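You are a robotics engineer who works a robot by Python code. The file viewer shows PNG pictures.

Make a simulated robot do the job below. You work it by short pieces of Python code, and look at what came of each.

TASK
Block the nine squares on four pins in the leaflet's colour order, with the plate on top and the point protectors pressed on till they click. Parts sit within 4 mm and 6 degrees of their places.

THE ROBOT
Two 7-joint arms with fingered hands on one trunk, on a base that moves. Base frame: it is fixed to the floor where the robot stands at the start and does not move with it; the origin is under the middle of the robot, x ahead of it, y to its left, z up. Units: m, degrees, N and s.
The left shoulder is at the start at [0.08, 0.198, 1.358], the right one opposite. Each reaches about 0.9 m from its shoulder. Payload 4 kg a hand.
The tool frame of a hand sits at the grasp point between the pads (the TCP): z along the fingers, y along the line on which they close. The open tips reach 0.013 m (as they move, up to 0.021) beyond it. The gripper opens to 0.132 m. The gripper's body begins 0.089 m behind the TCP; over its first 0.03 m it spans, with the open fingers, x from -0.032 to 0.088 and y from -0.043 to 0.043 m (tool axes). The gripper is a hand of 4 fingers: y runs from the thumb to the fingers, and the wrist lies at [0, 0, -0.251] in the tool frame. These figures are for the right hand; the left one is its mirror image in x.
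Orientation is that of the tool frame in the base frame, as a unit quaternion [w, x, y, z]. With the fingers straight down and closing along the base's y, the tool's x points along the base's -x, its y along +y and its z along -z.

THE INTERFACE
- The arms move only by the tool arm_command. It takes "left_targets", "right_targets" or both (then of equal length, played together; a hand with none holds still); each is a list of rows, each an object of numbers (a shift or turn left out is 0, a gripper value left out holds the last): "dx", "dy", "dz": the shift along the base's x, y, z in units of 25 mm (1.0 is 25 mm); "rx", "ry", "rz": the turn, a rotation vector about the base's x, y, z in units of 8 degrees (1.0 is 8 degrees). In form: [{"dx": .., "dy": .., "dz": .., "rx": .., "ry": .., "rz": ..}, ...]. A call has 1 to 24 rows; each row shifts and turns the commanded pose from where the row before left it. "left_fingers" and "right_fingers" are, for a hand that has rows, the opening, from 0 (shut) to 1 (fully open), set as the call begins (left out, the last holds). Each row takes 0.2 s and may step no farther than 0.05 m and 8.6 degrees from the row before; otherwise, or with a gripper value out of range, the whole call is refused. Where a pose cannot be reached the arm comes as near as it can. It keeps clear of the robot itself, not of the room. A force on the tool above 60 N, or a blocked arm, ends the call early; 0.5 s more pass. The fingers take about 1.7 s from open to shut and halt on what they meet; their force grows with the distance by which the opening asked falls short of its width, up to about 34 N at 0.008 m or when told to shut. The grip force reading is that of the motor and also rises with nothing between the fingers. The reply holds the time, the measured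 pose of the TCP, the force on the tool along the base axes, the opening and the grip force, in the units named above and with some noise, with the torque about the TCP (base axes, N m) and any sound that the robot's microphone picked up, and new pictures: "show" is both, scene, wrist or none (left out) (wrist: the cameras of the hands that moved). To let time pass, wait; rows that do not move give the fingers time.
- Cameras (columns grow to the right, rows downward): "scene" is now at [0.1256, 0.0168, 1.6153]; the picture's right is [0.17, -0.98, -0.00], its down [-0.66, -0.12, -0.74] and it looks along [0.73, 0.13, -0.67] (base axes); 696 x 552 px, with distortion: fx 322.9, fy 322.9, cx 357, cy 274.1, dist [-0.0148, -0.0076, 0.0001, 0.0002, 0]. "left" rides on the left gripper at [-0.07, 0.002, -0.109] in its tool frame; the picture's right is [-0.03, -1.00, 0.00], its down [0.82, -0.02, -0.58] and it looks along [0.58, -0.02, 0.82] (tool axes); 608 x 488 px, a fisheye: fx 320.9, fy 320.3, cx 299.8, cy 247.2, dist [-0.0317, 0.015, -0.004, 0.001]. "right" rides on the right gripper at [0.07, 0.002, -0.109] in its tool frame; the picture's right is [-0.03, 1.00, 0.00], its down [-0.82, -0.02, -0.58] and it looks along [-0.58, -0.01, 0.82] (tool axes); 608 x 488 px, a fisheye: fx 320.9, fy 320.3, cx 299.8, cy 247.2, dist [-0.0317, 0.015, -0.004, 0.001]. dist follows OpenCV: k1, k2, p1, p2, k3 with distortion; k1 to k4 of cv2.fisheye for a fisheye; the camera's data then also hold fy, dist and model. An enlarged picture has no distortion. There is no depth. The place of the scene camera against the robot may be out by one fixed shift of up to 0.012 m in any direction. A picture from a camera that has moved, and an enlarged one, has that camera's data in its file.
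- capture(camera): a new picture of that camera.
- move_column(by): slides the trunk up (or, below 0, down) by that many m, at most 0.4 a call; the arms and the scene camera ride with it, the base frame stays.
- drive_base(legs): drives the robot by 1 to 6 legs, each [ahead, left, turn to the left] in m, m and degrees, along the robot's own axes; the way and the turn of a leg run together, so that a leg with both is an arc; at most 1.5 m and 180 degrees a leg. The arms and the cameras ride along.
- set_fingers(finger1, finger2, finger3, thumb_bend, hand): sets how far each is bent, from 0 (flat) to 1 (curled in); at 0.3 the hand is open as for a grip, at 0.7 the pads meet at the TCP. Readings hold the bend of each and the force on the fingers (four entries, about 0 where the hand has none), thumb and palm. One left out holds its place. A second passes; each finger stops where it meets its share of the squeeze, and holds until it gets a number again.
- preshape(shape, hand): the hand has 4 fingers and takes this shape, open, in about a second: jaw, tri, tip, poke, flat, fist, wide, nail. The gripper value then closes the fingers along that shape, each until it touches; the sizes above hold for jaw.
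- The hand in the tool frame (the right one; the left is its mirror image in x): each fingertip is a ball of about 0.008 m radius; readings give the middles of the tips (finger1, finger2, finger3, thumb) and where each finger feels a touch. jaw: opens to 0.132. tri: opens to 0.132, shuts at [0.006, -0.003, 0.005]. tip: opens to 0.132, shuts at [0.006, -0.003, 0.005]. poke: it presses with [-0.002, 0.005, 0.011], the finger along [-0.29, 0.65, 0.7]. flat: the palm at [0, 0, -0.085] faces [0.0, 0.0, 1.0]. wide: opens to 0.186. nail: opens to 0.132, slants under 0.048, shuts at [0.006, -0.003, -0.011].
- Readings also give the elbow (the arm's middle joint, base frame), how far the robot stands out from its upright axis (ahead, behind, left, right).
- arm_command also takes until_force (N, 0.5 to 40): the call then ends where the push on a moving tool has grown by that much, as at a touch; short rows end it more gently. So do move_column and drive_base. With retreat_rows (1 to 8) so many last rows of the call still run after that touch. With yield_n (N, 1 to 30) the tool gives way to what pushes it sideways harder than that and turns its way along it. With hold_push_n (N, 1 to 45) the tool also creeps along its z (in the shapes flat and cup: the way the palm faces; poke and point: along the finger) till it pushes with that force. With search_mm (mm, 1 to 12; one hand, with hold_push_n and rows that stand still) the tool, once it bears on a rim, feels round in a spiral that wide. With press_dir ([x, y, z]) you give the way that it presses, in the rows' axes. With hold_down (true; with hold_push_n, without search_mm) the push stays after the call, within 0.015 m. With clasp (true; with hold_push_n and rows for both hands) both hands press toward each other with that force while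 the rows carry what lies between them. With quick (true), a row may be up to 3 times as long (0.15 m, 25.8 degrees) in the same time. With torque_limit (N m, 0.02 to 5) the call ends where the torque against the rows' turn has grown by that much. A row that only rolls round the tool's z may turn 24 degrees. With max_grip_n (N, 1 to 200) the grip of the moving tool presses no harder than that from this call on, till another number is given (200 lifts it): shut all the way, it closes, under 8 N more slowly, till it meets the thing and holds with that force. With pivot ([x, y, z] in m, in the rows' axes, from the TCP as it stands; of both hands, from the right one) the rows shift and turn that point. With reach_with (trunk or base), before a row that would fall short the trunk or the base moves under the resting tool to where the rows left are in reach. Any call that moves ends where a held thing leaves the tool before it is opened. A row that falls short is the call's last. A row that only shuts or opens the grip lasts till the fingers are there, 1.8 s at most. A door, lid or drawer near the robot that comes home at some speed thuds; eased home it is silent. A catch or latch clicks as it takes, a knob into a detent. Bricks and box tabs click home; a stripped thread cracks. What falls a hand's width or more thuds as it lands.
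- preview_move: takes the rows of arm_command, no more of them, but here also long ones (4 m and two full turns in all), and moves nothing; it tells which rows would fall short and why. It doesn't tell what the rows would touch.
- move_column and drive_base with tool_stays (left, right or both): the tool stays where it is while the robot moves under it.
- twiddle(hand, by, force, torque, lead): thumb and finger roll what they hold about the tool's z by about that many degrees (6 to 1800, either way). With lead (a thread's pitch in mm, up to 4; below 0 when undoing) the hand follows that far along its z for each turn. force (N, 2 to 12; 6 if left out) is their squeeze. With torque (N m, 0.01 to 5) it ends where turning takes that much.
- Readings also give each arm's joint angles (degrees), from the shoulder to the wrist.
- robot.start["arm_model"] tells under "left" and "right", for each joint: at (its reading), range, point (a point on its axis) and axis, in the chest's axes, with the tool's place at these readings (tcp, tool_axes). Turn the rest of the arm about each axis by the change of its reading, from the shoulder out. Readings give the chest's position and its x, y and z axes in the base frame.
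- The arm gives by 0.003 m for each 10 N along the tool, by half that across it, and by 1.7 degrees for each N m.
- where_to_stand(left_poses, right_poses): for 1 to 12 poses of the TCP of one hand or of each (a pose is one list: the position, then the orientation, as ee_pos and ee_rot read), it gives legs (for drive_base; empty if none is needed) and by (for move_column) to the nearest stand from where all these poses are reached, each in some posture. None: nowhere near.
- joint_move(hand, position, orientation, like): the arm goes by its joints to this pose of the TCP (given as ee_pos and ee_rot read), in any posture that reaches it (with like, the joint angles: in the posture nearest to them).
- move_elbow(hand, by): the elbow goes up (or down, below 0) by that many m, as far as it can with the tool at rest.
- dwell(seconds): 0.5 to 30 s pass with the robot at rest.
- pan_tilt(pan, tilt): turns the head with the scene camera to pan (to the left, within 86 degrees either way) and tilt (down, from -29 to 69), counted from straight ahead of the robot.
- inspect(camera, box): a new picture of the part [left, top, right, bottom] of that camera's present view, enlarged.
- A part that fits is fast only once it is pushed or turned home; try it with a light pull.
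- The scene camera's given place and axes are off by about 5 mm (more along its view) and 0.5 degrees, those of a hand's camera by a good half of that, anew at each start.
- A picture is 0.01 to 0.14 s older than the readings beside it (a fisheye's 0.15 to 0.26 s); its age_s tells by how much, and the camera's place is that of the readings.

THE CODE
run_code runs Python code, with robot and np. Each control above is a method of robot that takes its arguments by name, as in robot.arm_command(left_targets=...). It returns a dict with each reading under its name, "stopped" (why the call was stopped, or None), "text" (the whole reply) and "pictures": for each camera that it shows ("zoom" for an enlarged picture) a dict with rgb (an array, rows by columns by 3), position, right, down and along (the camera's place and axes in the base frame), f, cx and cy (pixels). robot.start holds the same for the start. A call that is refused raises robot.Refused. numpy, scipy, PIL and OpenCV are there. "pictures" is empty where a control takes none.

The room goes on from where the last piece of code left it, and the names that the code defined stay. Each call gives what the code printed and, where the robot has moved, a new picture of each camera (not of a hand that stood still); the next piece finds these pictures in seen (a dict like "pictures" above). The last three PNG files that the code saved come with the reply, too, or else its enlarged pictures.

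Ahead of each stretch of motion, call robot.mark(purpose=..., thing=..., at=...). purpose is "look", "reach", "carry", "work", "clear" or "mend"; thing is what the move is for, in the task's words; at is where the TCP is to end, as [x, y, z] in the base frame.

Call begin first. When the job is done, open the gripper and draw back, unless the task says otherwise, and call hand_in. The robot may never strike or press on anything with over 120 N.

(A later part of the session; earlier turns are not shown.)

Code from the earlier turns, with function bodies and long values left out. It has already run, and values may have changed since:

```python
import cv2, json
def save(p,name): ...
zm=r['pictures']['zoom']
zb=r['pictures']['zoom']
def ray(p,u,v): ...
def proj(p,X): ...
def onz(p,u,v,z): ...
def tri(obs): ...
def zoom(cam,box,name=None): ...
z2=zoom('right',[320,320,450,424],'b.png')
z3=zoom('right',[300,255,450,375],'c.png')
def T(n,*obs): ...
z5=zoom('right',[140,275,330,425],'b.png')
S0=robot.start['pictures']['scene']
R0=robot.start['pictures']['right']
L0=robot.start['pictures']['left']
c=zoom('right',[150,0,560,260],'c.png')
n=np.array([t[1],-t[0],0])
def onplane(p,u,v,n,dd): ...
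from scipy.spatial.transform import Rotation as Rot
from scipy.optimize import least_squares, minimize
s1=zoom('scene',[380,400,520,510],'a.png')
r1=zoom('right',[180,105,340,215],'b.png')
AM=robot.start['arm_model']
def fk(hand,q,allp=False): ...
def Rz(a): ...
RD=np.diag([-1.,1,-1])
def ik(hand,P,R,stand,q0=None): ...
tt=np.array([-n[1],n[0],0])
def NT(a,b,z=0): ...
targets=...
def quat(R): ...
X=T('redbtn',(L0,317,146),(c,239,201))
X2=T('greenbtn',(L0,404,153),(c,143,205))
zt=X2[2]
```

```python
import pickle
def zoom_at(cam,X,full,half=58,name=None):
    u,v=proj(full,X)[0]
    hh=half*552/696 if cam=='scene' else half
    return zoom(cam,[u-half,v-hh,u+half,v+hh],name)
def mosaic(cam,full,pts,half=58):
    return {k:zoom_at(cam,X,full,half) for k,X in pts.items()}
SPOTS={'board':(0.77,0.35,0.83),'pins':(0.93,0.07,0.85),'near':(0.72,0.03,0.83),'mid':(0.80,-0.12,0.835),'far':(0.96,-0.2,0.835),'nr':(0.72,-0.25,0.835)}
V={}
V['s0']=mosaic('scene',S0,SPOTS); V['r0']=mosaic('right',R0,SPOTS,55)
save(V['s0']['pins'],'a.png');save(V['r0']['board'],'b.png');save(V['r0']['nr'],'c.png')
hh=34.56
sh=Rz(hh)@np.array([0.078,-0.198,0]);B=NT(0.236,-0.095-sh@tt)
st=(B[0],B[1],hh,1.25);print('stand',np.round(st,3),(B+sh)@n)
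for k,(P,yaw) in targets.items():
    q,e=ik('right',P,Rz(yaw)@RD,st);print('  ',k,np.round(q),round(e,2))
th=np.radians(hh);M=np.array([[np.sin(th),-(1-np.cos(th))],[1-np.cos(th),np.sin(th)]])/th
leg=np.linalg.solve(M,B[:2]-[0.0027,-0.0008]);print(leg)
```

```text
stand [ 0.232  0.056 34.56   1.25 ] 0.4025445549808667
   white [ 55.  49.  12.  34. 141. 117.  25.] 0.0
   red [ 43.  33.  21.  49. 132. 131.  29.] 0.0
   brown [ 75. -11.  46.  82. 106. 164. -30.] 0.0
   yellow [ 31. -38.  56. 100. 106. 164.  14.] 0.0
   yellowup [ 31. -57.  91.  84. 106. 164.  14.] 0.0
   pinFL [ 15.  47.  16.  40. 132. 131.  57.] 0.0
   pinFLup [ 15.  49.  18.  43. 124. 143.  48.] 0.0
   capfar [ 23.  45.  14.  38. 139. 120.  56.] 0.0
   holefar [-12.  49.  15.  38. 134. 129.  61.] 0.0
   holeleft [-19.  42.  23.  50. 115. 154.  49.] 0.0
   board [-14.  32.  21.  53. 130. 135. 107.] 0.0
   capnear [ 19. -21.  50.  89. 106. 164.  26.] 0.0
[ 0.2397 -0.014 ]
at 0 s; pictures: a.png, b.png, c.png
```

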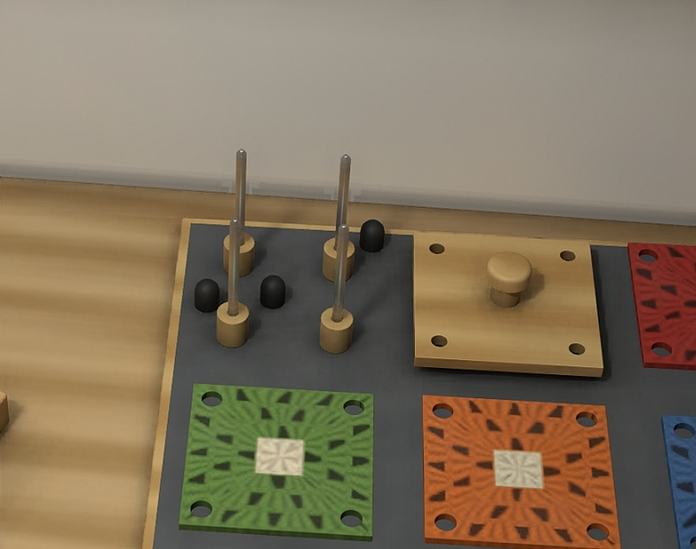

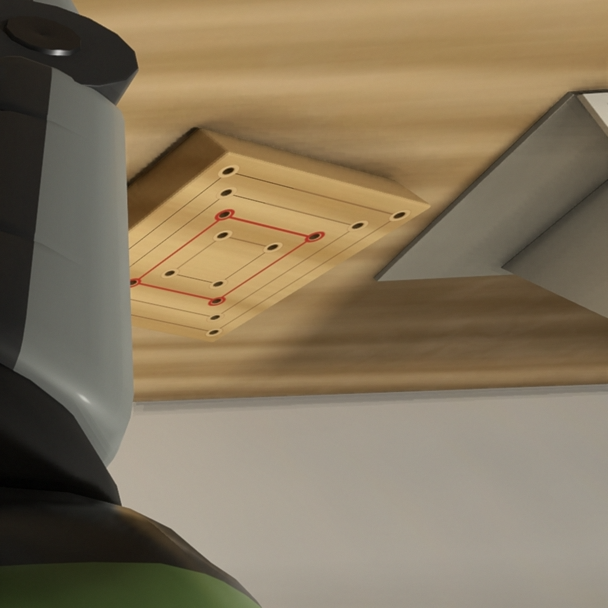

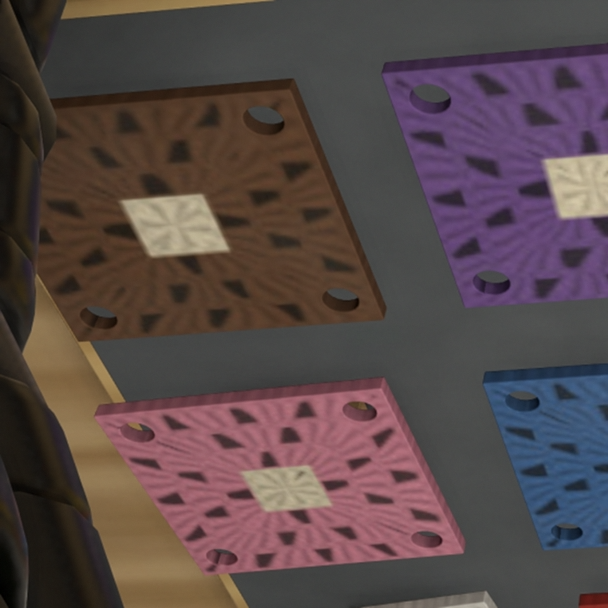

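```python
def show(r,keys=('right_ee_pos','right_ee_rot','right_force','right_moment','right_width','right_grip_force','right_finger forces','right_fingertips','right_joint angles','chest position')):
    print('stopped:',r['stopped'],'t',r['clock'])
    for k in keys:
        if k in r: print('  ',k,r[k])
robot.mark(purpose='reach',thing='pins (drive to the work table)',at=[0.665,0.206,1.012])
r=robot.drive_base(legs=[[0.2397,-0.014,34.5]])
print(r['text']); last=r
```

```text
clock: 2.6
left_ee_pos: [0.4149, 0.401, 1.0114]
left_ee_rot: [-0.002, -0.296, 0.955, -0.002]
left_force: [-0.7, 0.1, -0.9]
left_moment: [0.0, 0.0, 0.01]
left_width: 0.132
left_grip_force: 0.0
left_shape: jaw
left_bend: [0.3, 0.3, 0.3, 0.3]
left_finger forces: [0.0, 0.0, 0.1, 0.0, 0.0, 0.0]
left_fingertips: [[-0.018, 0.0737, 0.0052], [0.0179, 0.074, 0.0046], [0.0183, -0.0745, 0.005], [-0.0181, -0.074, 0.0042]]
left_joint angles: [-3.7, -61.6, 95.3, 83.2, 109.9, 159.5, -156.4]
left_elbow: [0.1641, 0.2536, 1.16]
right_ee_pos: [0.6673, 0.2069, 1.0116]
right_ee_rot: [-0.002, -0.296, 0.955, -0.001]
right_force: [0.5, -0.3, 1.3]
right_moment: [0.02, 0.02, 0.0]
right_width: 0.1322
right_grip_force: 0.1
right_shape: jaw
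right_bend: [0.3, 0.3, 0.3, 0.3]
right_finger forces: [0.0, 0.0, 0.1, 0.0, 0.1, 0.1]
right_fingertips: [[0.0177, 0.0736, 0.0049], [-0.0176, 0.0739, 0.0047], [-0.018, -0.0733, 0.0047], [0.0176, -0.0741, 0.0049]]
right_joint angles: [-11.7, -28.1, 86.5, 59.6, 105.7, 163.9, 27.5]
right_elbow: [0.465, -0.0019, 1.1531]
trunk travel left (down, up): [-0.767, 0.073]
robot x, y, heading: [0.2311, 0.0546, 34.3]
stands out: [0.504, 0.275, 0.275, 0.278]
chest position: [0.2331, 0.0601, 1.3567]
chest axes: [[0.8253, 0.5647, -0.0025], [-0.5647, 0.8253, -0.0002], [0.0019, 0.0015, 1.0]]
head pan, tilt: [10.1, 42.0]
at 3 s; pictures: scene, right, left
```

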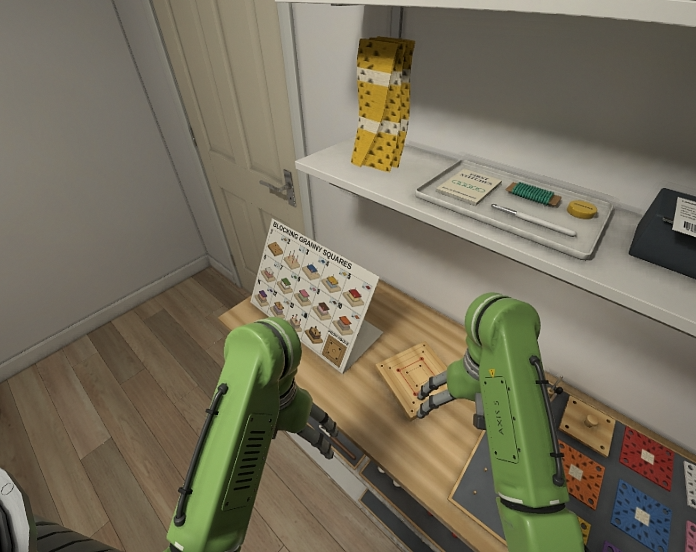

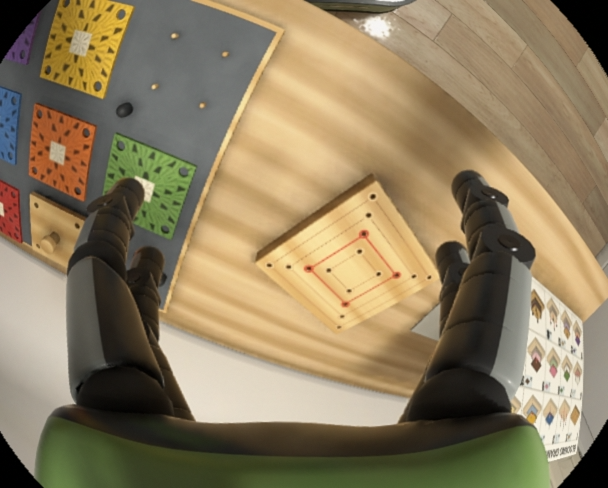

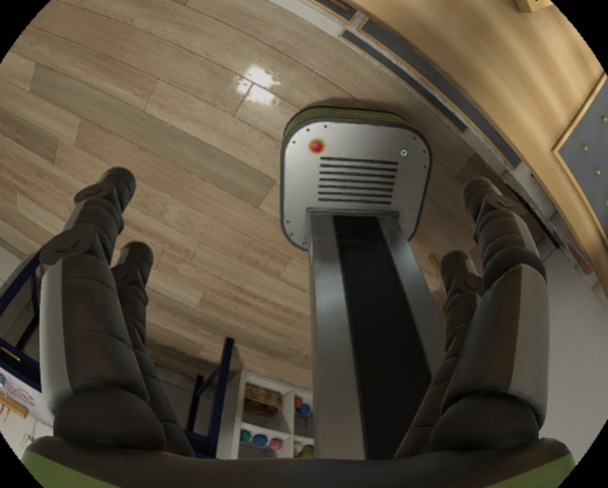

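```python
for i in range(4):
    r=robot.capture(camera='right'); p=r['pictures']['right']
    print(p['position'],p['along'],p['right'],r.get('right_ee_pos'))
print(r.keys(), r['text'])
R1=p; S1=robot.capture(camera='scene')['pictures']['scene']
print(S1['position'],seen['scene']['position'],S1['along'],seen['scene']['along'])
V['r1']={'board':zoom_at('right',SPOTS['board'],R1,95,'a.png'),'near':zoom_at('right',(0.76,0.0,0.83),R1,70,'b.png')}
V['s1']={'board':zoom_at('scene',SPOTS['board'],S1,58,'c.png'),'far':zoom_at('scene',(0.88,-0.09,0.835),S1,75)}
print(V['r1']['board']['position'],V['r1']['board']['along'])
```

```text
[0.6091 0.1678 1.1192] [ 0.4823  0.3129 -0.8182] [-0.5435  0.8394  0.0007] None
[0.6091 0.1678 1.1192] [ 0.4823  0.3129 -0.8182] [-0.5435  0.8394  0.0007] None
[0.6091 0.1678 1.1192] [ 0.4823  0.3129 -0.8182] [-0.5435  0.8394  0.0007] None
[0.6091 0.1678 1.1192] [ 0.4823  0.3129 -0.8182] [-0.5435  0.8394  0.0007] None
dict_keys(['stopped', 'text', 'taken', 'pictures']) taken
[0.327  0.1435 1.6152] [0.327  0.1435 1.6152] [ 0.5291  0.519  -0.6714] [ 0.5291  0.519  -0.6714]
[0.6091 0.1678 1.1192] [ 0.4823  0.3129 -0.8182]
at 3 s; pictures: a.png, b.png, c.png
```

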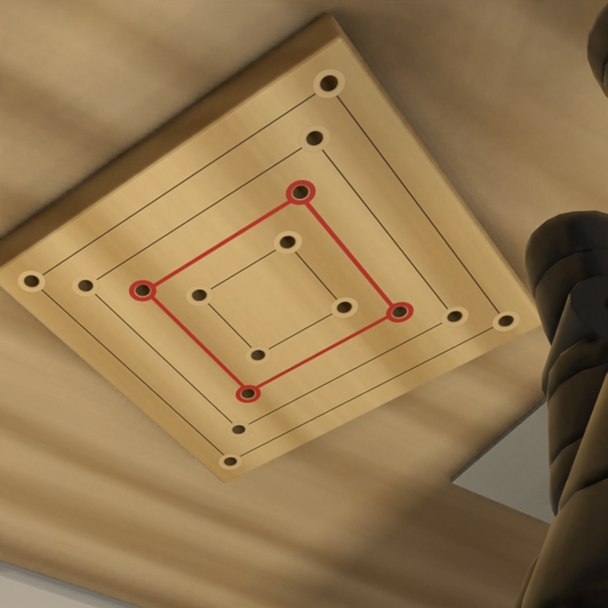

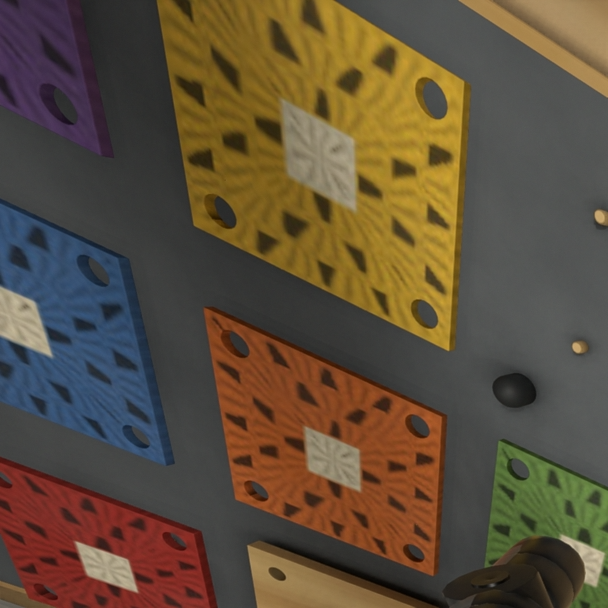

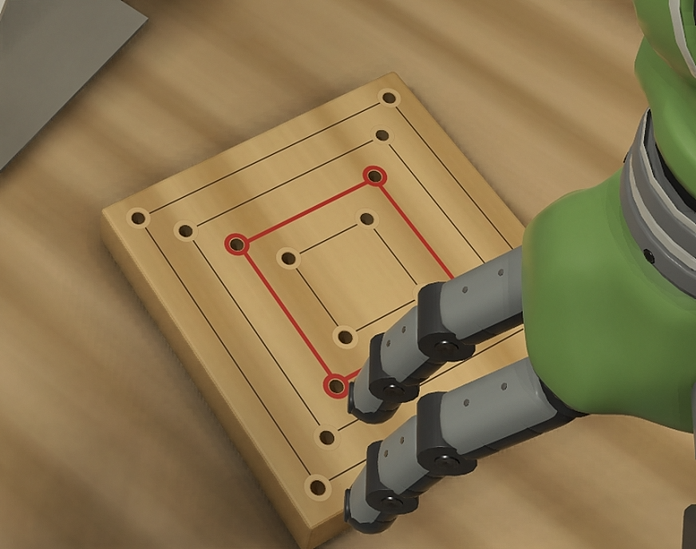

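```python
from scipy.ndimage import map_coordinates, gaussian_filter
CAL={'right':np.zeros(6),'scene':np.zeros(6),'left':np.zeros(6)}
def camtype(p): return 'scene' if p['position'][2]>1.35 else 'right'
def corr(p,cal=None):
    x=(cal or CAL)[camtype(p)]
    Rm=np.stack([p['right'],p['down'],p['along']],1).astype(float)
    U,_,Vt=np.linalg.svd(Rm);Rm=U@Vt
    q=dict(p);q['position']=np.array(p['position'])+Rm@x[:3]
    Rm=Rm@Rot.from_rotvec(x[3:]).as_matrix()
    q['right'],q['down'],q['along']=Rm.T
    return q
def ortho(p,C,half,res,yaw=0):
    # image: up = +x (turned by yaw), left = +y
    m=int(round(half/res));g=np.arange(-m,m+1)*res
    a,b=np.meshgrid(-g,-g,indexing='ij')
    X=np.array(C,float)+np.stack([a,b,0*a],-1).reshape(-1,3)@Rz(yaw).T
    uv=proj(p,X).reshape(2*m+1,2*m+1,2).astype(np.float32)
    return cv2.remap(p['rgb'],uv[...,0],uv[...,1],cv2.INTER_CUBIC,borderValue=(255,0,255))
def circ(p,C,rads,search=0.004,res=0.0001,sign=0):
    half=search+max(rads)+0.001
    im=ortho(p,C,half,res).astype(np.float32);m=im.shape[0]//2
    im=np.log(gaussian_filter(im,(2,2,0))+15)
    gy,gx=np.gradient(im,axis=(0,1))
    th=np.linspace(0,2*np.pi,48,endpoint=False);ct,st_=np.cos(th),np.sin(th)
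    def score(cs,r):
        Y=cs[:,0,None]+r/res*st_;X=cs[:,1,None]+r/res*ct
        g=np.stack([map_coordinates(gy[...,k],[Y,X],order=1)*st_+map_coordinates(gx[...,k],[Y,X],order=1)*ct for k in range(3)],-1)
        g=np.linalg.norm(g,axis=-1) if sign==0 else np.maximum(sign*g.sum(-1),0)
        return np.sqrt(g+1e-9).mean(1)
    s=int(search/res);g=np.arange(-s,s+1,2);cs=np.stack(np.meshgrid(g,g,indexing='ij'),-1).reshape(-1,2)+m
    best=max(((score(cs,r).max(),r) for r in rads));r=best[1];c0=cs[score(cs,r).argmax()].astype(float)
    o=minimize(lambda x:-score(x[None,:2],x[2]*res)[0],np.r_[c0,r/res],method='Nelder-Mead',options={'xatol':0.05,'fatol':1e-6,'initial_simplex':np.r_[c0,r/res]+np.vstack([np.zeros(3),np.eye(3)*1.5])})
    X=np.array(C,float)+[-(o.x[0]-m)*res,-(o.x[1]-m)*res,0]
    return X,o.x[2]*res,-o.fun
def inview(p,X,mg=8):
    u,v=proj(p,X)[0];h,w=p['rgb'].shape[:2];return mg<u<w-mg and mg<v<h-mg
OBS=[]  # (name,pic,u,v)
def addobs(name,p,u,v,rads,z=0.832,search=0.002,sign=0):
    q=corr(p);X,r,s=circ(q,onz(q,u,v,z),rads,search=search,sign=sign);uv=proj(q,X)[0]
    OBS.append((name,p,uv[0],uv[1]));return X,r,s,uv-[u,v]
# board holes: ring index 0..3 from the middle, corner F(ar) R(ight) N(ear) L(eft)
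man={'r1':(V['r1']['board'],{'N3':(329,83),'N2':(315,138),'N1':(301,192),'N0':(288,242),'R3':(32,281),'R2':(86,286),'R1':(143,290),'R0':(200,295),'L3':(506,321),'L2':(455,316),'L1':(400,312),'L0':(344,307),'F3':(230,462),'F2':(239,429),'F1':(248,394),'F0':(258,355)}),
's1':(V['s1']['board'],{'F3':(389,98),'F2':(382,135),'F1':(375,176),'F0':(367,219),'L3':(139,218),'L2':(186,231),'L1':(237,244),'L0':(289,258),'N3':(318,487),'N2':(327,438),'N1':(336,386),'N0':(345,337)}),
's0':(zb,{'F3':(317,149),'F2':(323,181),'F1':(330,215),'F0':(337,250),'R3':(562,249),'R2':(515,260),'R1':(465,271),'R0':(414,282),'L3':(122,346),'L2':(173,336),'L0':(279,312),'N0':(357,346)}),
'r0':(V['r0']['board'],{'N3':(228,171),'N2':(226,192),'N1':(225,214),'N0':(223,236),'L3':(400,215),'L2':(358,226),'L1':(315,236),'L0':(273,247),'F3':(214,333),'F2':(215,317),'F1':(217,300),'F0':(219,284),'R0':(170,273)})}
for vn,(p,d) in man.items():
    for k,(u,v) in d.items():
        X,r_,s,dv=addobs('b'+k,p,u,v,[0.0028,0.0032,0.0036],sign=1)
        print(vn,k,X,round(r_*1000,2),round(s,2),dv.round(1))
```

```text
r1 N3 [0.6858 0.3058 0.832 ] 2.89 0.69 [-0.6 -0.1]
r1 N2 [0.7054 0.3159 0.832 ] 2.84 0.68 [-0.9 -0.1]
r1 N1 [0.7263 0.3265 0.832 ] 2.77 0.63 [-0.9 -0.1]
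r1 N0 [0.7471 0.3372 0.832 ] 2.81 0.68 [-1.  -0.3]
r1 R3 [0.8187 0.2624 0.832 ] 2.82 0.66 [-1.  -0.3]
r1 R2 [0.8088 0.282  0.832 ] 2.81 0.64 [-0.9 -0.7]
r1 R1 [0.7982 0.3029 0.832 ] 2.74 0.61 [-0.8 -0. ]
r1 R0 [0.7878 0.3238 0.832 ] 2.81 0.64 [-1.2 -0.2]
r1 L3 [0.7292 0.4399 0.832 ] 2.82 0.64 [-0.5 -0.5]
r1 L2 [0.7392 0.4201 0.832 ] 2.78 0.65 [-0.9  0.2]
r1 L1 [0.7498 0.3991 0.832 ] 2.74 0.57 [-0.9 -0.4]
r1 L0 [0.7604 0.3781 0.832 ] 2.8 0.66 [-0.2 -0.1]
r1 F3 [0.8622 0.396  0.832 ] 2.79 0.58 [-0.1 -1. ]
r1 F2 [0.8426 0.3859 0.832 ] 2.79 0.57 [-0.9  0.1]
r1 F1 [0.8218 0.3753 0.832 ] 2.71 0.56 [-0.4 -0.9]
r1 F0 [0.801  0.3647 0.832 ] 2.81 0.6 [-0.5 -0.3]
s1 F3 [0.8601 0.3932 0.832 ] 2.98 0.71 [-0.3 -0.4]
s1 F2 [0.8401 0.3829 0.832 ] 2.96 0.7 [-0.1 -0.2]
s1 F1 [0.8189 0.3719 0.832 ] 2.87 0.71 [-0.7 -0.1]
s1 F0 [0.7976 0.3609 0.832 ] 2.96 0.71 [-0.4 -0.5]
s1 L3 [0.7235 0.437  0.832 ] 2.97 0.74 [-1.2 -0.2]
s1 L2 [0.7339 0.4169 0.832 ] 2.96 0.74 [-0.7 -0.4]
s1 L1 [0.7449 0.3956 0.832 ] 2.88 0.69 [-0.6  0.2]
s1 L0 [0.7559 0.3743 0.832 ] 2.98 0.75 [-0.9  0. ]
s1 N3 [0.6801 0.3    0.832 ] 3.0 0.77 [-0.6  0.3]
s1 N2 [0.7    0.3104 0.832 ] 2.95 0.77 [-0.5 -0.8]
s1 N1 [0.7214 0.3214 0.832 ] 2.89 0.72 [-0.1 -0. ]
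s1 N0 [0.7426 0.3324 0.832 ] 2.98 0.77 [-0.1 -0.1]
s0 F3 [0.8582 0.3973 0.832 ] 2.95 0.63 [-1.   0.2]
s0 F2 [0.8382 0.387  0.832 ] 2.95 0.62 [-0.6 -0.7]
s0 F1 [0.817 0.376 0.832] 2.82 0.63 [-0.5 -0.7]
s0 F0 [0.7957 0.365  0.832 ] 2.93 0.66 [-0.2 -0.5]
s0 R3 [0.8146 0.2603 0.832 ] 2.9 0.74 [-0.4 -0. ]
s0 R2 [0.8042 0.2804 0.832 ] 2.91 0.7 [-0.4 -0.6]
s0 R1 [0.7932 0.3017 0.832 ] 2.85 0.66 [-0.9 -0.3]
s0 R0 [0.7824 0.3231 0.832 ] 2.92 0.68 [-0.7 -0.2]
s0 L3 [0.7218 0.4413 0.832 ] 2.98 0.68 [-0.1  0.3]
s0 L2 [0.7321 0.4212 0.832 ] 2.98 0.63 [-0.3 -0.8]
s0 L0 [0.7541 0.3784 0.832 ] 2.93 0.75 [-0.  -0.5]
s0 N0 [0.7407 0.3365 0.832 ] 2.93 0.73 [-0.2 -0.2]
r0 N3 [0.6818 0.3036 0.832 ] 2.61 0.57 [-0.3 -0.3]
r0 N2 [0.7017 0.3138 0.832 ] 2.63 0.52 [-0.3  0.4]
r0 N1 [0.7228 0.3247 0.832 ] 2.6 0.45 [-1.2  0.2]
r0 N0 [0.744  0.3357 0.832 ] 2.58 0.52 [-1.  -1.1]
r0 L3 [0.7264 0.4406 0.832 ] 2.66 0.51 [-1.1 -0.2]
r0 L2 [0.7365 0.4205 0.832 ] 2.68 0.49 [-0.9 -0.6]
r0 L1 [0.7469 0.3988 0.832 ] 2.64 0.41 [-1.1  0.1]
r0 L0 [0.7578 0.3776 0.832 ] 2.59 0.5 [-0.9 -0.1]
r0 F3 [0.8617 0.3962 0.832 ] 2.65 0.43 [-0.8 -1.2]
r0 F2 [0.8415 0.3859 0.832 ] 2.61 0.43 [-0.4  0.1]
r0 F1 [0.8199 0.3747 0.832 ] 2.59 0.39 [-0.9  0.5]
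r0 F0 [0.799 0.364 0.832] 2.61 0.45 [-1.4 -0.4]
r0 R0 [0.7854 0.3222 0.832 ] 2.58 0.48 [-0.8 -0.1]
at 3 s; pictures: none, as the robot has not moved
```

```python
SQ0={'green':(0.800,0.098),'orange':(0.8113,-0.0347),'blue':(0.818,-0.163),'pink':(0.828,-0.297),'yellow':(0.6775,-0.046),'purple':(0.688,-0.178),'brown':(0.698,-0.31),'red':(0.958,-0.146),'white':(0.968,-0.277)}
def label(im,t):
    im=im.copy();cv2.putText(im,t,(4,16),cv2.FONT_HERSHEY_SIMPLEX,0.5,(255,255,255),1);return im
ims=[label(ortho(p,(0.82,-0.10,0.836),0.29,0.0008),k) for k,p in [('s0',zm),('r0',R0),('r1',R1),('s1',V['s1']['far'])]]
save(np.vstack([np.hstack(ims[:2]),np.hstack(ims[2:])]),'a.png')
```

```text
at 3 s; pictures: a.png
```

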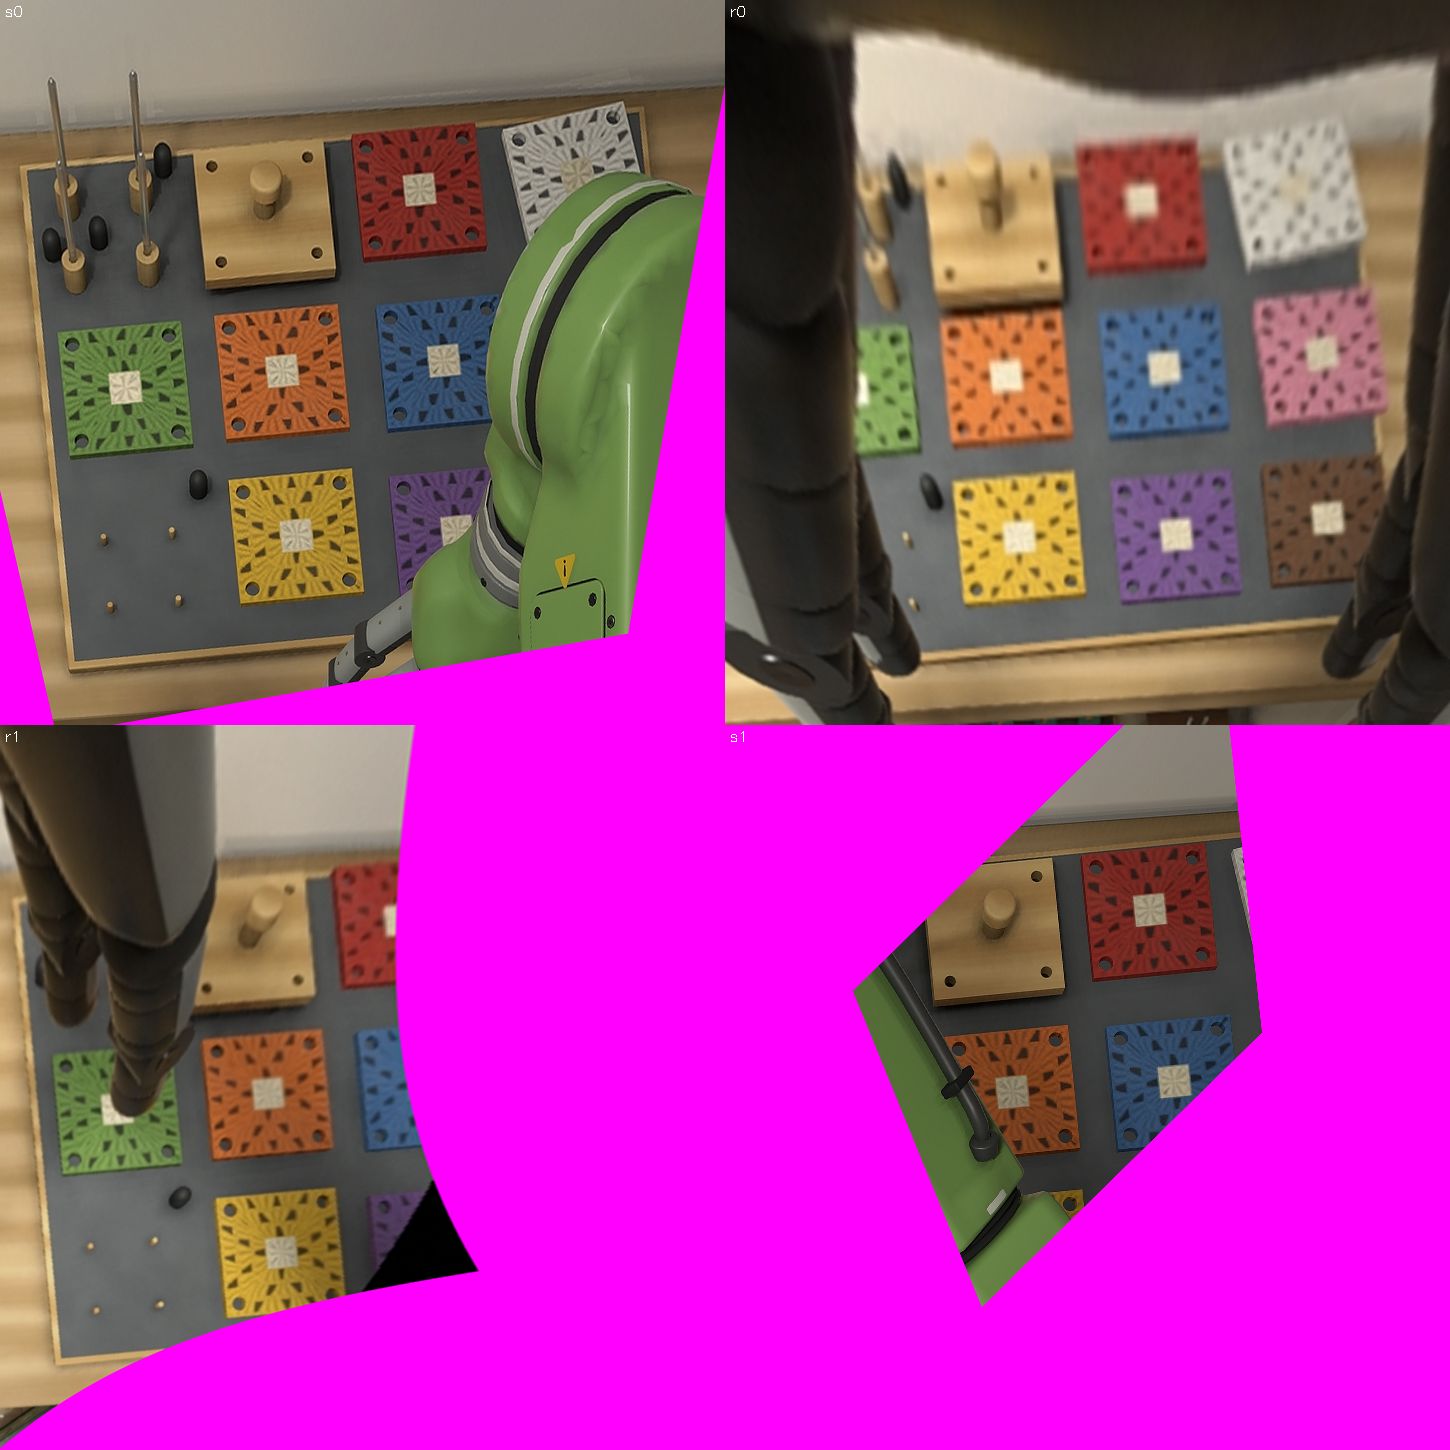

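```python
CN=[(1,1),(1,-1),(-1,-1),(-1,1)]
def sq_model(h=0.038,r=0.0056,c=0.0125):
    P=[];N=[]
    th=np.linspace(0,2*np.pi,24,endpoint=False)
    for a,b in CN:
        for t_ in th: P.append([a*h+r*np.cos(t_),b*h+r*np.sin(t_)]);N.append([np.cos(t_),np.sin(t_)])
    for d in [(1,0),(0,1),(-1,0),(0,-1)]:
        for s in np.linspace(-0.85,0.85,12): P.append([c*(d[0]-s*d[1]),c*(d[1]+s*d[0])]);N.append(d)
    return np.array(P),np.array(N,float)
def fit_sq(p,C,yaw,search=0.006,ys=6,res=0.0002,freescale=True,h=0.038,r=0.0056,c=0.0125):
    q=corr(p);im0=ortho(q,C,0.066,res);m=im0.shape[0]//2
    bad=(im0[...,0]==255)&(im0[...,1]==0);bad=cv2.dilate(bad.astype(np.uint8),np.ones((15,15)))>0
    def grads(s):
        im=np.log(gaussian_filter(im0.astype(np.float32),(s,s,0))+15);g0,g1=np.gradient(im,axis=(0,1));g0[bad]=0;g1[bad]=0;return g0,g1
    P,N=sq_model(h,r,c)
    def score(x,G):
        R2=Rz(x[2])[:2,:2];W=(P*x[3])@R2.T+x[:2]*1e-3;NN=N@R2.T
        co=[m-W[:,0]/res,m-W[:,1]/res]
        g=np.stack([map_coordinates(G[0][...,k],co,order=1)*NN[:,0]+map_coordinates(G[1][...,k],co,order=1)*NN[:,1] for k in range(3)],-1)
        return np.sqrt(np.linalg.norm(g,axis=1)+1e-9).mean()
    G=grads(4);g=np.arange(-search*1e3,search*1e3+.1,1.5)
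    x=max(([a,b,y,1.] for a in g for b in g for y in np.arange(yaw-ys,yaw+ys+.1,2)),key=lambda x:score(np.array(x),G));x=np.array(x)
    for s in (3,1.5):
        G=grads(s)
        o=minimize(lambda x:-score(x if freescale else np.r_[x[:3],1],G),x,method='Nelder-Mead',options={'xatol':0.005,'fatol':1e-6,'initial_simplex':x+np.vstack([np.zeros(4),np.diag([.5,.5,.7,.01])])});x=o.x
    if not freescale:x[3]=1
    Cc=np.array(C,float)+[x[0]*1e-3,x[1]*1e-3,0]
    R2=Rz(x[2])[:2,:2];W=(P*x[3])@R2.T+x[:2]*1e-3
    vis=im0.copy()
    for w in W: cv2.circle(vis,(int(round(m-w[1]/res)),int(round(m-w[0]/res))),2,(0,255,255),-1)
    return Cc,x[2],x[3],-o.fun,vis
SQ0={'green':(0.800,0.089),'orange':(0.8113,-0.0347),'blue':(0.820,-0.163),'pink':(0.830,-0.29),'yellow':(0.6795,-0.046),'purple':(0.684,-0.172),'brown':(0.696,-0.293),'red':(0.955,-0.145),'white':(0.966,-0.27)}
jobs=[('green','s0',V['s0']['pins']),('orange','s0',V['s0']['pins']),('yellow','s0',V['s0']['near']),('red','s0',V['s0']['far']),('yellow','r0',z3),('orange','r0',z2),('blue','r0',z5),('red','r0',z5),('purple','r0',z5),('pink','r0',z5),('white','r0',z5),('brown','r0',z5),('yellow','r1',V['r1']['near']),('orange','r1',V['r1']['near']),('red','s1',V['s1']['far']),('blue','s1',V['s1']['far'])]
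ims=[];FITS=[]
for k,vn,p in jobs:
    C,y,s,sc,vis=fit_sq(p,list(SQ0[k])+[0.836],6,search=0.009,ys=6 if k!='white' else 10)
    print(k,vn,C,round(y,2),round(s,4),round(sc,3));ims.append(label(cv2.resize(vis,(330,330),interpolation=cv2.INTER_AREA),k+vn));FITS.append((k,p,C,y,s))
def grid(ims,nc):
    ims=list(ims)
    while len(ims)%nc: ims.append(np.zeros_like(ims[0]))
    return np.vstack([np.hstack(ims[i:i+nc]) for i in range(0,len(ims),nc)])
save(grid(ims,4),'a.png')
```

```text
green s0 [0.7992 0.0894 0.836 ] 5.51 1.0196 0.427
orange s0 [ 0.8126 -0.0359  0.836 ] 5.55 1.0196 0.423
yellow s0 [ 0.6812 -0.0473  0.836 ] 5.54 1.0206 0.442
red s0 [ 0.9579 -0.1458  0.836 ] 5.52 1.0177 0.398
yellow r0 [ 0.681  -0.0446  0.836 ] 5.19 0.9992 0.401
orange r0 [ 0.8103 -0.0341  0.836 ] 5.15 0.9999 0.382
blue r0 [ 0.8167 -0.1608  0.836 ] 5.15 0.9953 0.336
red r0 [ 0.9512 -0.1425  0.836 ] 5.14 0.9962 0.35
purple r0 [ 0.6828 -0.1703  0.836 ] 5.16 0.9951 0.343
pink r0 [ 0.8284 -0.287   0.836 ] 7.64 0.9917 0.299
white r0 [ 0.9608 -0.2657  0.836 ] 12.77 0.9916 0.254
brown r0 [ 0.6963 -0.2916  0.836 ] 5.26 0.9894 0.314
yellow r1 [ 0.6881 -0.0346  0.836 ] 5.46 0.9842 0.326
orange r1 [ 0.8151 -0.024   0.836 ] 5.34 0.9821 0.386
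red s1 [ 0.9617 -0.1498  0.836 ] 5.62 1.02 0.399
blue s1 [ 0.8246 -0.1693  0.836 ] 5.65 1.0202 0.316
at 3 s; pictures: a.png
```

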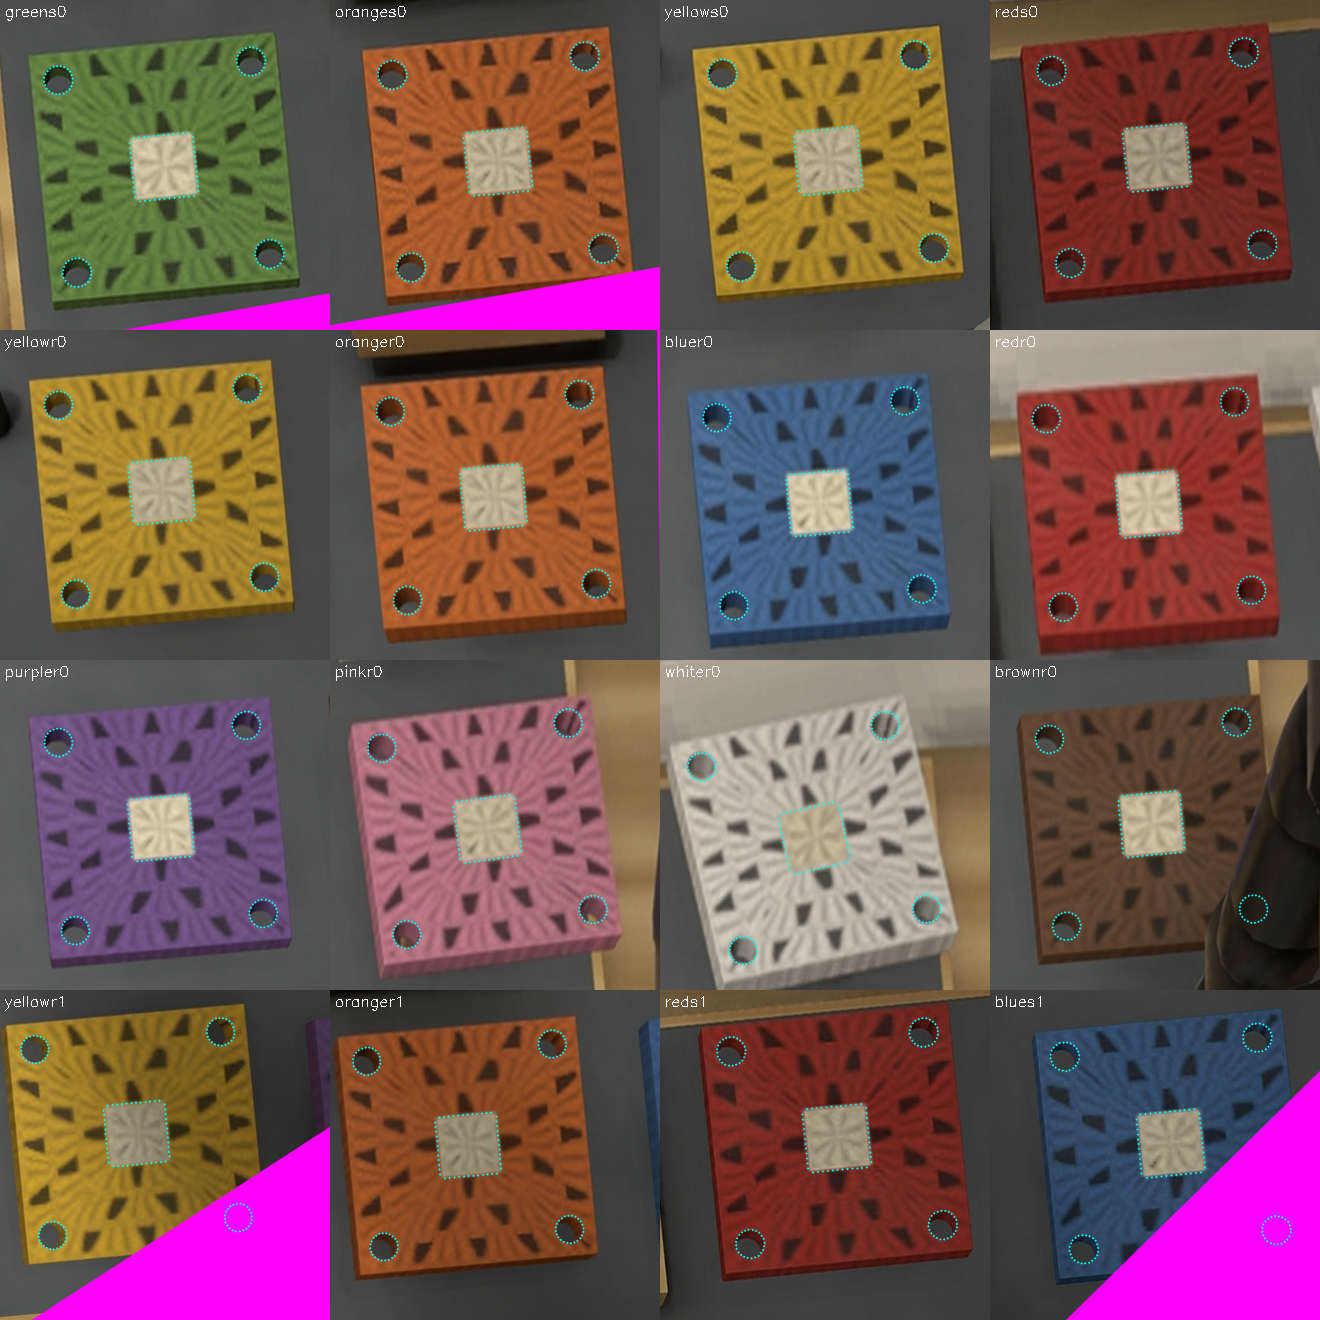

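```python
def add_sq(k,p,C,y,s,h=0.038):
    q=corr(p)
    for i,(a,b) in enumerate(CN):
        X=C+Rz(y)@np.array([a*h*s,b*h*s,0]);uv=proj(q,X)[0]
        OBS.append((f'q:{k}:{i}',p,uv[0],uv[1]))
for f_ in FITS: add_sq(*f_)
BC={'F':(1,1),'R':(1,-1),'N':(-1,-1),'L':(-1,1)}
PAR={'board':np.array([0.771,0.35,0.832,-18.]),'hs':np.array([0.0215,0.038,0.055,0.071]),'zq':np.array([0.836])}
for k in SQ0: PAR['q:'+k]=np.array(list(SQ0[k])+[5.5])
def point(name,P):
    if name.startswith('q:'):
        _,k,i=name.split(':');a,b=CN[int(i)];x=P['q:'+k];h=P['hs'][1]
        return np.array([x[0],x[1],P['zq'][0]])+Rz(x[2])@np.array([a*h,b*h,0])
    if name[0]=='b' and len(name)==3:
        a,b=BC[name[1]];h=P['hs'][int(name[2])];x=P['board']
        return x[:3]+Rz(x[3])@np.array([a*h,b*h,0])
    return P[name]
def vkey(p): return tuple(np.round(np.r_[p['position'],p['along']],4))
def bundle(verbose=True,sv=(0.0003,0.0008),extra=None,skip=()):
    obs=[o for o in OBS if not any(o[0].startswith(s) for s in skip)]
    views=sorted({vkey(o[1]) for o in obs});vi={k:i for i,k in enumerate(views)}
    names=list(PAR);sz=[len(PAR[k]) for k in names];off=np.cumsum([0]+sz)
    x0=np.r_[np.concatenate([PAR[k] for k in names]),CAL['right'],CAL['scene'],np.zeros(6*len(views))]
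    N0=off[-1]
    Rm=[];pos=[];dc=[];iv=[];ic=[];w=[]
    for name,p,u,v in obs:
        R_=np.stack([p['right'],p['down'],p['along']],1).astype(float);U,_,Vt=np.linalg.svd(R_);Rm.append(U@Vt);pos.append(p['position'])
        dc.append(R_.T@ray(p,u,v)[1]);iv.append(vi[vkey(p)]);ic.append(0 if camtype(p)=='right' else 1)
        w.append(1/(0.0003 if camtype(p)=='scene' else 0.0007))
    Rm,pos,dc,iv,ic,w=map(np.array,(Rm,pos,dc,iv,ic,w));dc/=np.linalg.norm(dc,axis=1)[:,None]
    un=sorted({o[0] for o in obs});ui=np.array([un.index(o[0]) for o in obs])
    def f(x,det=False):
        P={k:x[off[i]:off[i+1]] for i,k in enumerate(names)}
        cal=x[N0:N0+12].reshape(2,6);dv=x[N0+12:].reshape(-1,6)
        X=np.array([point(k,P) for k in un])[ui];d=cal[ic]+dv[iv]
        c_=np.einsum('nij,ni->nj',Rm,X-pos)-d[:,:3];c_=Rot.from_rotvec(-d[:,3:]).apply(c_)
        dist=np.linalg.norm(c_,axis=1);e=c_/dist[:,None]-dc
        if det: return e*dist[:,None],dv
        pri=np.r_[cal[0,:3]/0.003,cal[0,3:]/0.005,cal[1,:3]/0.009,cal[1,3:]/0.009,(dv[:,:3]/sv[0]).ravel(),(dv[:,3:]/sv[1]).ravel(),(x[:N0]-x0[:N0])*1e-1]
        return np.r_[(e*w[:,None]).ravel(),pri,extra(P,cal) if extra else []]
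    s=least_squares(f,x0,loss='soft_l1',f_scale=2,x_scale='jac');x=s.x
    for i,k in enumerate(names): PAR[k]=x[off[i]:off[i+1]]
    CAL['right'],CAL['scene']=x[N0:N0+6],x[N0+6:N0+12]
    sd=np.sqrt(np.diag(np.linalg.pinv(s.jac.T@s.jac)))
    e,dv=f(x,True)
    if verbose:
        for i,k in enumerate(names): print(k,PAR[k],'+-',sd[off[i]:off[i+1]])
        for j,k in enumerate(('right','scene')): print(k,(CAL[k][:3]*1e3).round(2),np.degrees(CAL[k][3:]).round(3),'+-',(sd[N0+6*j:N0+6*j+3]*1e3).round(2),np.degrees(sd[N0+6*j+3:N0+6*j+6]).round(3))
        for k,i in vi.items(): print(np.array(k[:3]),(iv==i).sum(),'rms mm',round(np.sqrt((e[iv==i]**2).sum(1).mean())*1e3,2),(dv[i,:3]*1e3).round(2),np.degrees(dv[i,3:]).round(3))
    return e,obs
e,_=bundle()
```

```text
board [  0.7803   0.3553   0.8238 -17.9472] +- [0.0036 0.0026 0.0034 0.2017]
hs [0.0221 0.0391 0.0563 0.0723] +- [0.0001 0.0002 0.0003 0.0004]
zq [0.8259] +- [0.0033]
q:green [0.8124 0.0924 5.3027] +- [0.0038 0.003  0.2692]
q:orange [ 0.8255 -0.034   5.3113] +- [0.004  0.0034 0.2273]
q:blue [ 0.8334 -0.1648  5.2774] +- [0.0042 0.0038 0.2435]
q:pink [ 0.8467 -0.296   7.6852] +- [0.0045 0.0043 0.333 ]
q:yellow [ 0.6925 -0.0448  5.3401] +- [0.0035 0.003  0.22  ]
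q:purple [ 0.695  -0.1746  5.2107] +- [0.0037 0.0035 0.2738]
q:brown [ 0.7098 -0.3008  5.2913] +- [0.004  0.004  0.2892]
q:red [ 0.9723 -0.1459  5.2777] +- [0.0048 0.0041 0.2396]
q:white [ 0.9836 -0.274  12.8008] +- [0.0051 0.0045 0.3823]
right [-0.05  1.14  0.06] [ 0.037 -0.307 -0.149] +- [2.66 2.55 2.79] [0.059 0.129 0.163]
scene [-4.15  0.7   8.19] [0.277 0.23  0.088] +- [2.03 3.03 2.71] [0.082 0.156 0.143]
[0.1256 0.0168 1.6153] 28 rms mm 0.18 [-0.27  0.13 -0.31] [-0.079 -0.035  0.015]
[0.327  0.1435 1.6152] 20 rms mm 0.15 [ 0.27 -0.13  0.32] [ 0.084  0.037 -0.015]
[ 0.3733 -0.1204  1.1199] 45 rms mm 0.21 [-0.22  0.1   0.71] [ 0.004 -0.024  0.01 ]
[0.6091 0.1678 1.1192] 24 rms mm 0.12 [ 0.22 -0.09 -0.71] [-0.003  0.017 -0.014]
at 3 s; pictures: none, as the robot has not moved
```

```python
robot.mark(purpose='reach',thing='pins (lower the trunk to reach under the shelf)',at=[0.667,0.207,0.907])
r=robot.move_column(by=-0.105); show(r); last=r
robot.mark(purpose='look',thing='board, pins and squares',at=[0.667,0.207,0.907])
r=robot.pan_tilt(pan=-28,tilt=50); show(r); last=r
S2=r['pictures']['scene']
R2=robot.capture(camera='right')['pictures']['right']
V['r2']={'board':zoom_at('right',(0.78,0.355,0.824),R2,110,'a.png')}
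V['s2']=mosaic('scene',S2,{'board':(0.78,0.355,0.824),'pins':(0.95,0.10,0.85),'far':(0.975,-0.21,0.826),'mid':(0.84,-0.23,0.826),'nr':(0.70,-0.24,0.826)},62)
save(V['s2']['pins'],'b.png');save(V['s2']['far'],'c.png')
```

```text
stopped: None t 4.4
   right_ee_pos [0.666, 0.2071, 0.9064]
   right_ee_rot [-0.002, -0.296, 0.955, -0.001]
   right_force [0.3, -0.2, 0.0]
   right_moment [0.0, 0.03, -0.01]
   right_width 0.1322
   right_grip_force 0.1
   right_finger forces [0.0, 0.0, 0.0, 0.0, 0.0, 0.0]
   right_fingertips [[0.0177, 0.0736, 0.0049], [-0.0176, 0.0739, 0.0047], [-0.018, -0.0733, 0.0047], [0.0176, -0.0741, 0.0049]]
   right_joint angles [-11.7, -27.4, 84.4, 61.1, 105.3, 164.4, 27.0]
   chest position [0.2318, 0.0578, 1.2568]
stopped: None t 5.8
   right_ee_pos [0.6665, 0.2073, 0.9062]
   right_ee_rot [-0.002, -0.296, 0.955, -0.001]
   right_force [-0.1, -0.3, -0.2]
   right_moment [-0.05, 0.02, -0.02]
   right_width 0.1322
   right_grip_force 0.1
   right_finger forces [0.1, 0.0, 0.0, 0.0, 0.1, 0.0]
   right_fingertips [[0.0177, 0.0736, 0.0049], [-0.0176, 0.0739, 0.0047], [-0.018, -0.0733, 0.0047], [0.0176, -0.0741, 0.0049]]
   right_joint angles [-11.7, -27.3, 84.3, 61.1, 105.3, 164.4, 27.0]
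   chest position [0.232, 0.058, 1.2568]
at 6 s; pictures: scene, right, left, a.png, b.png, c.png
```

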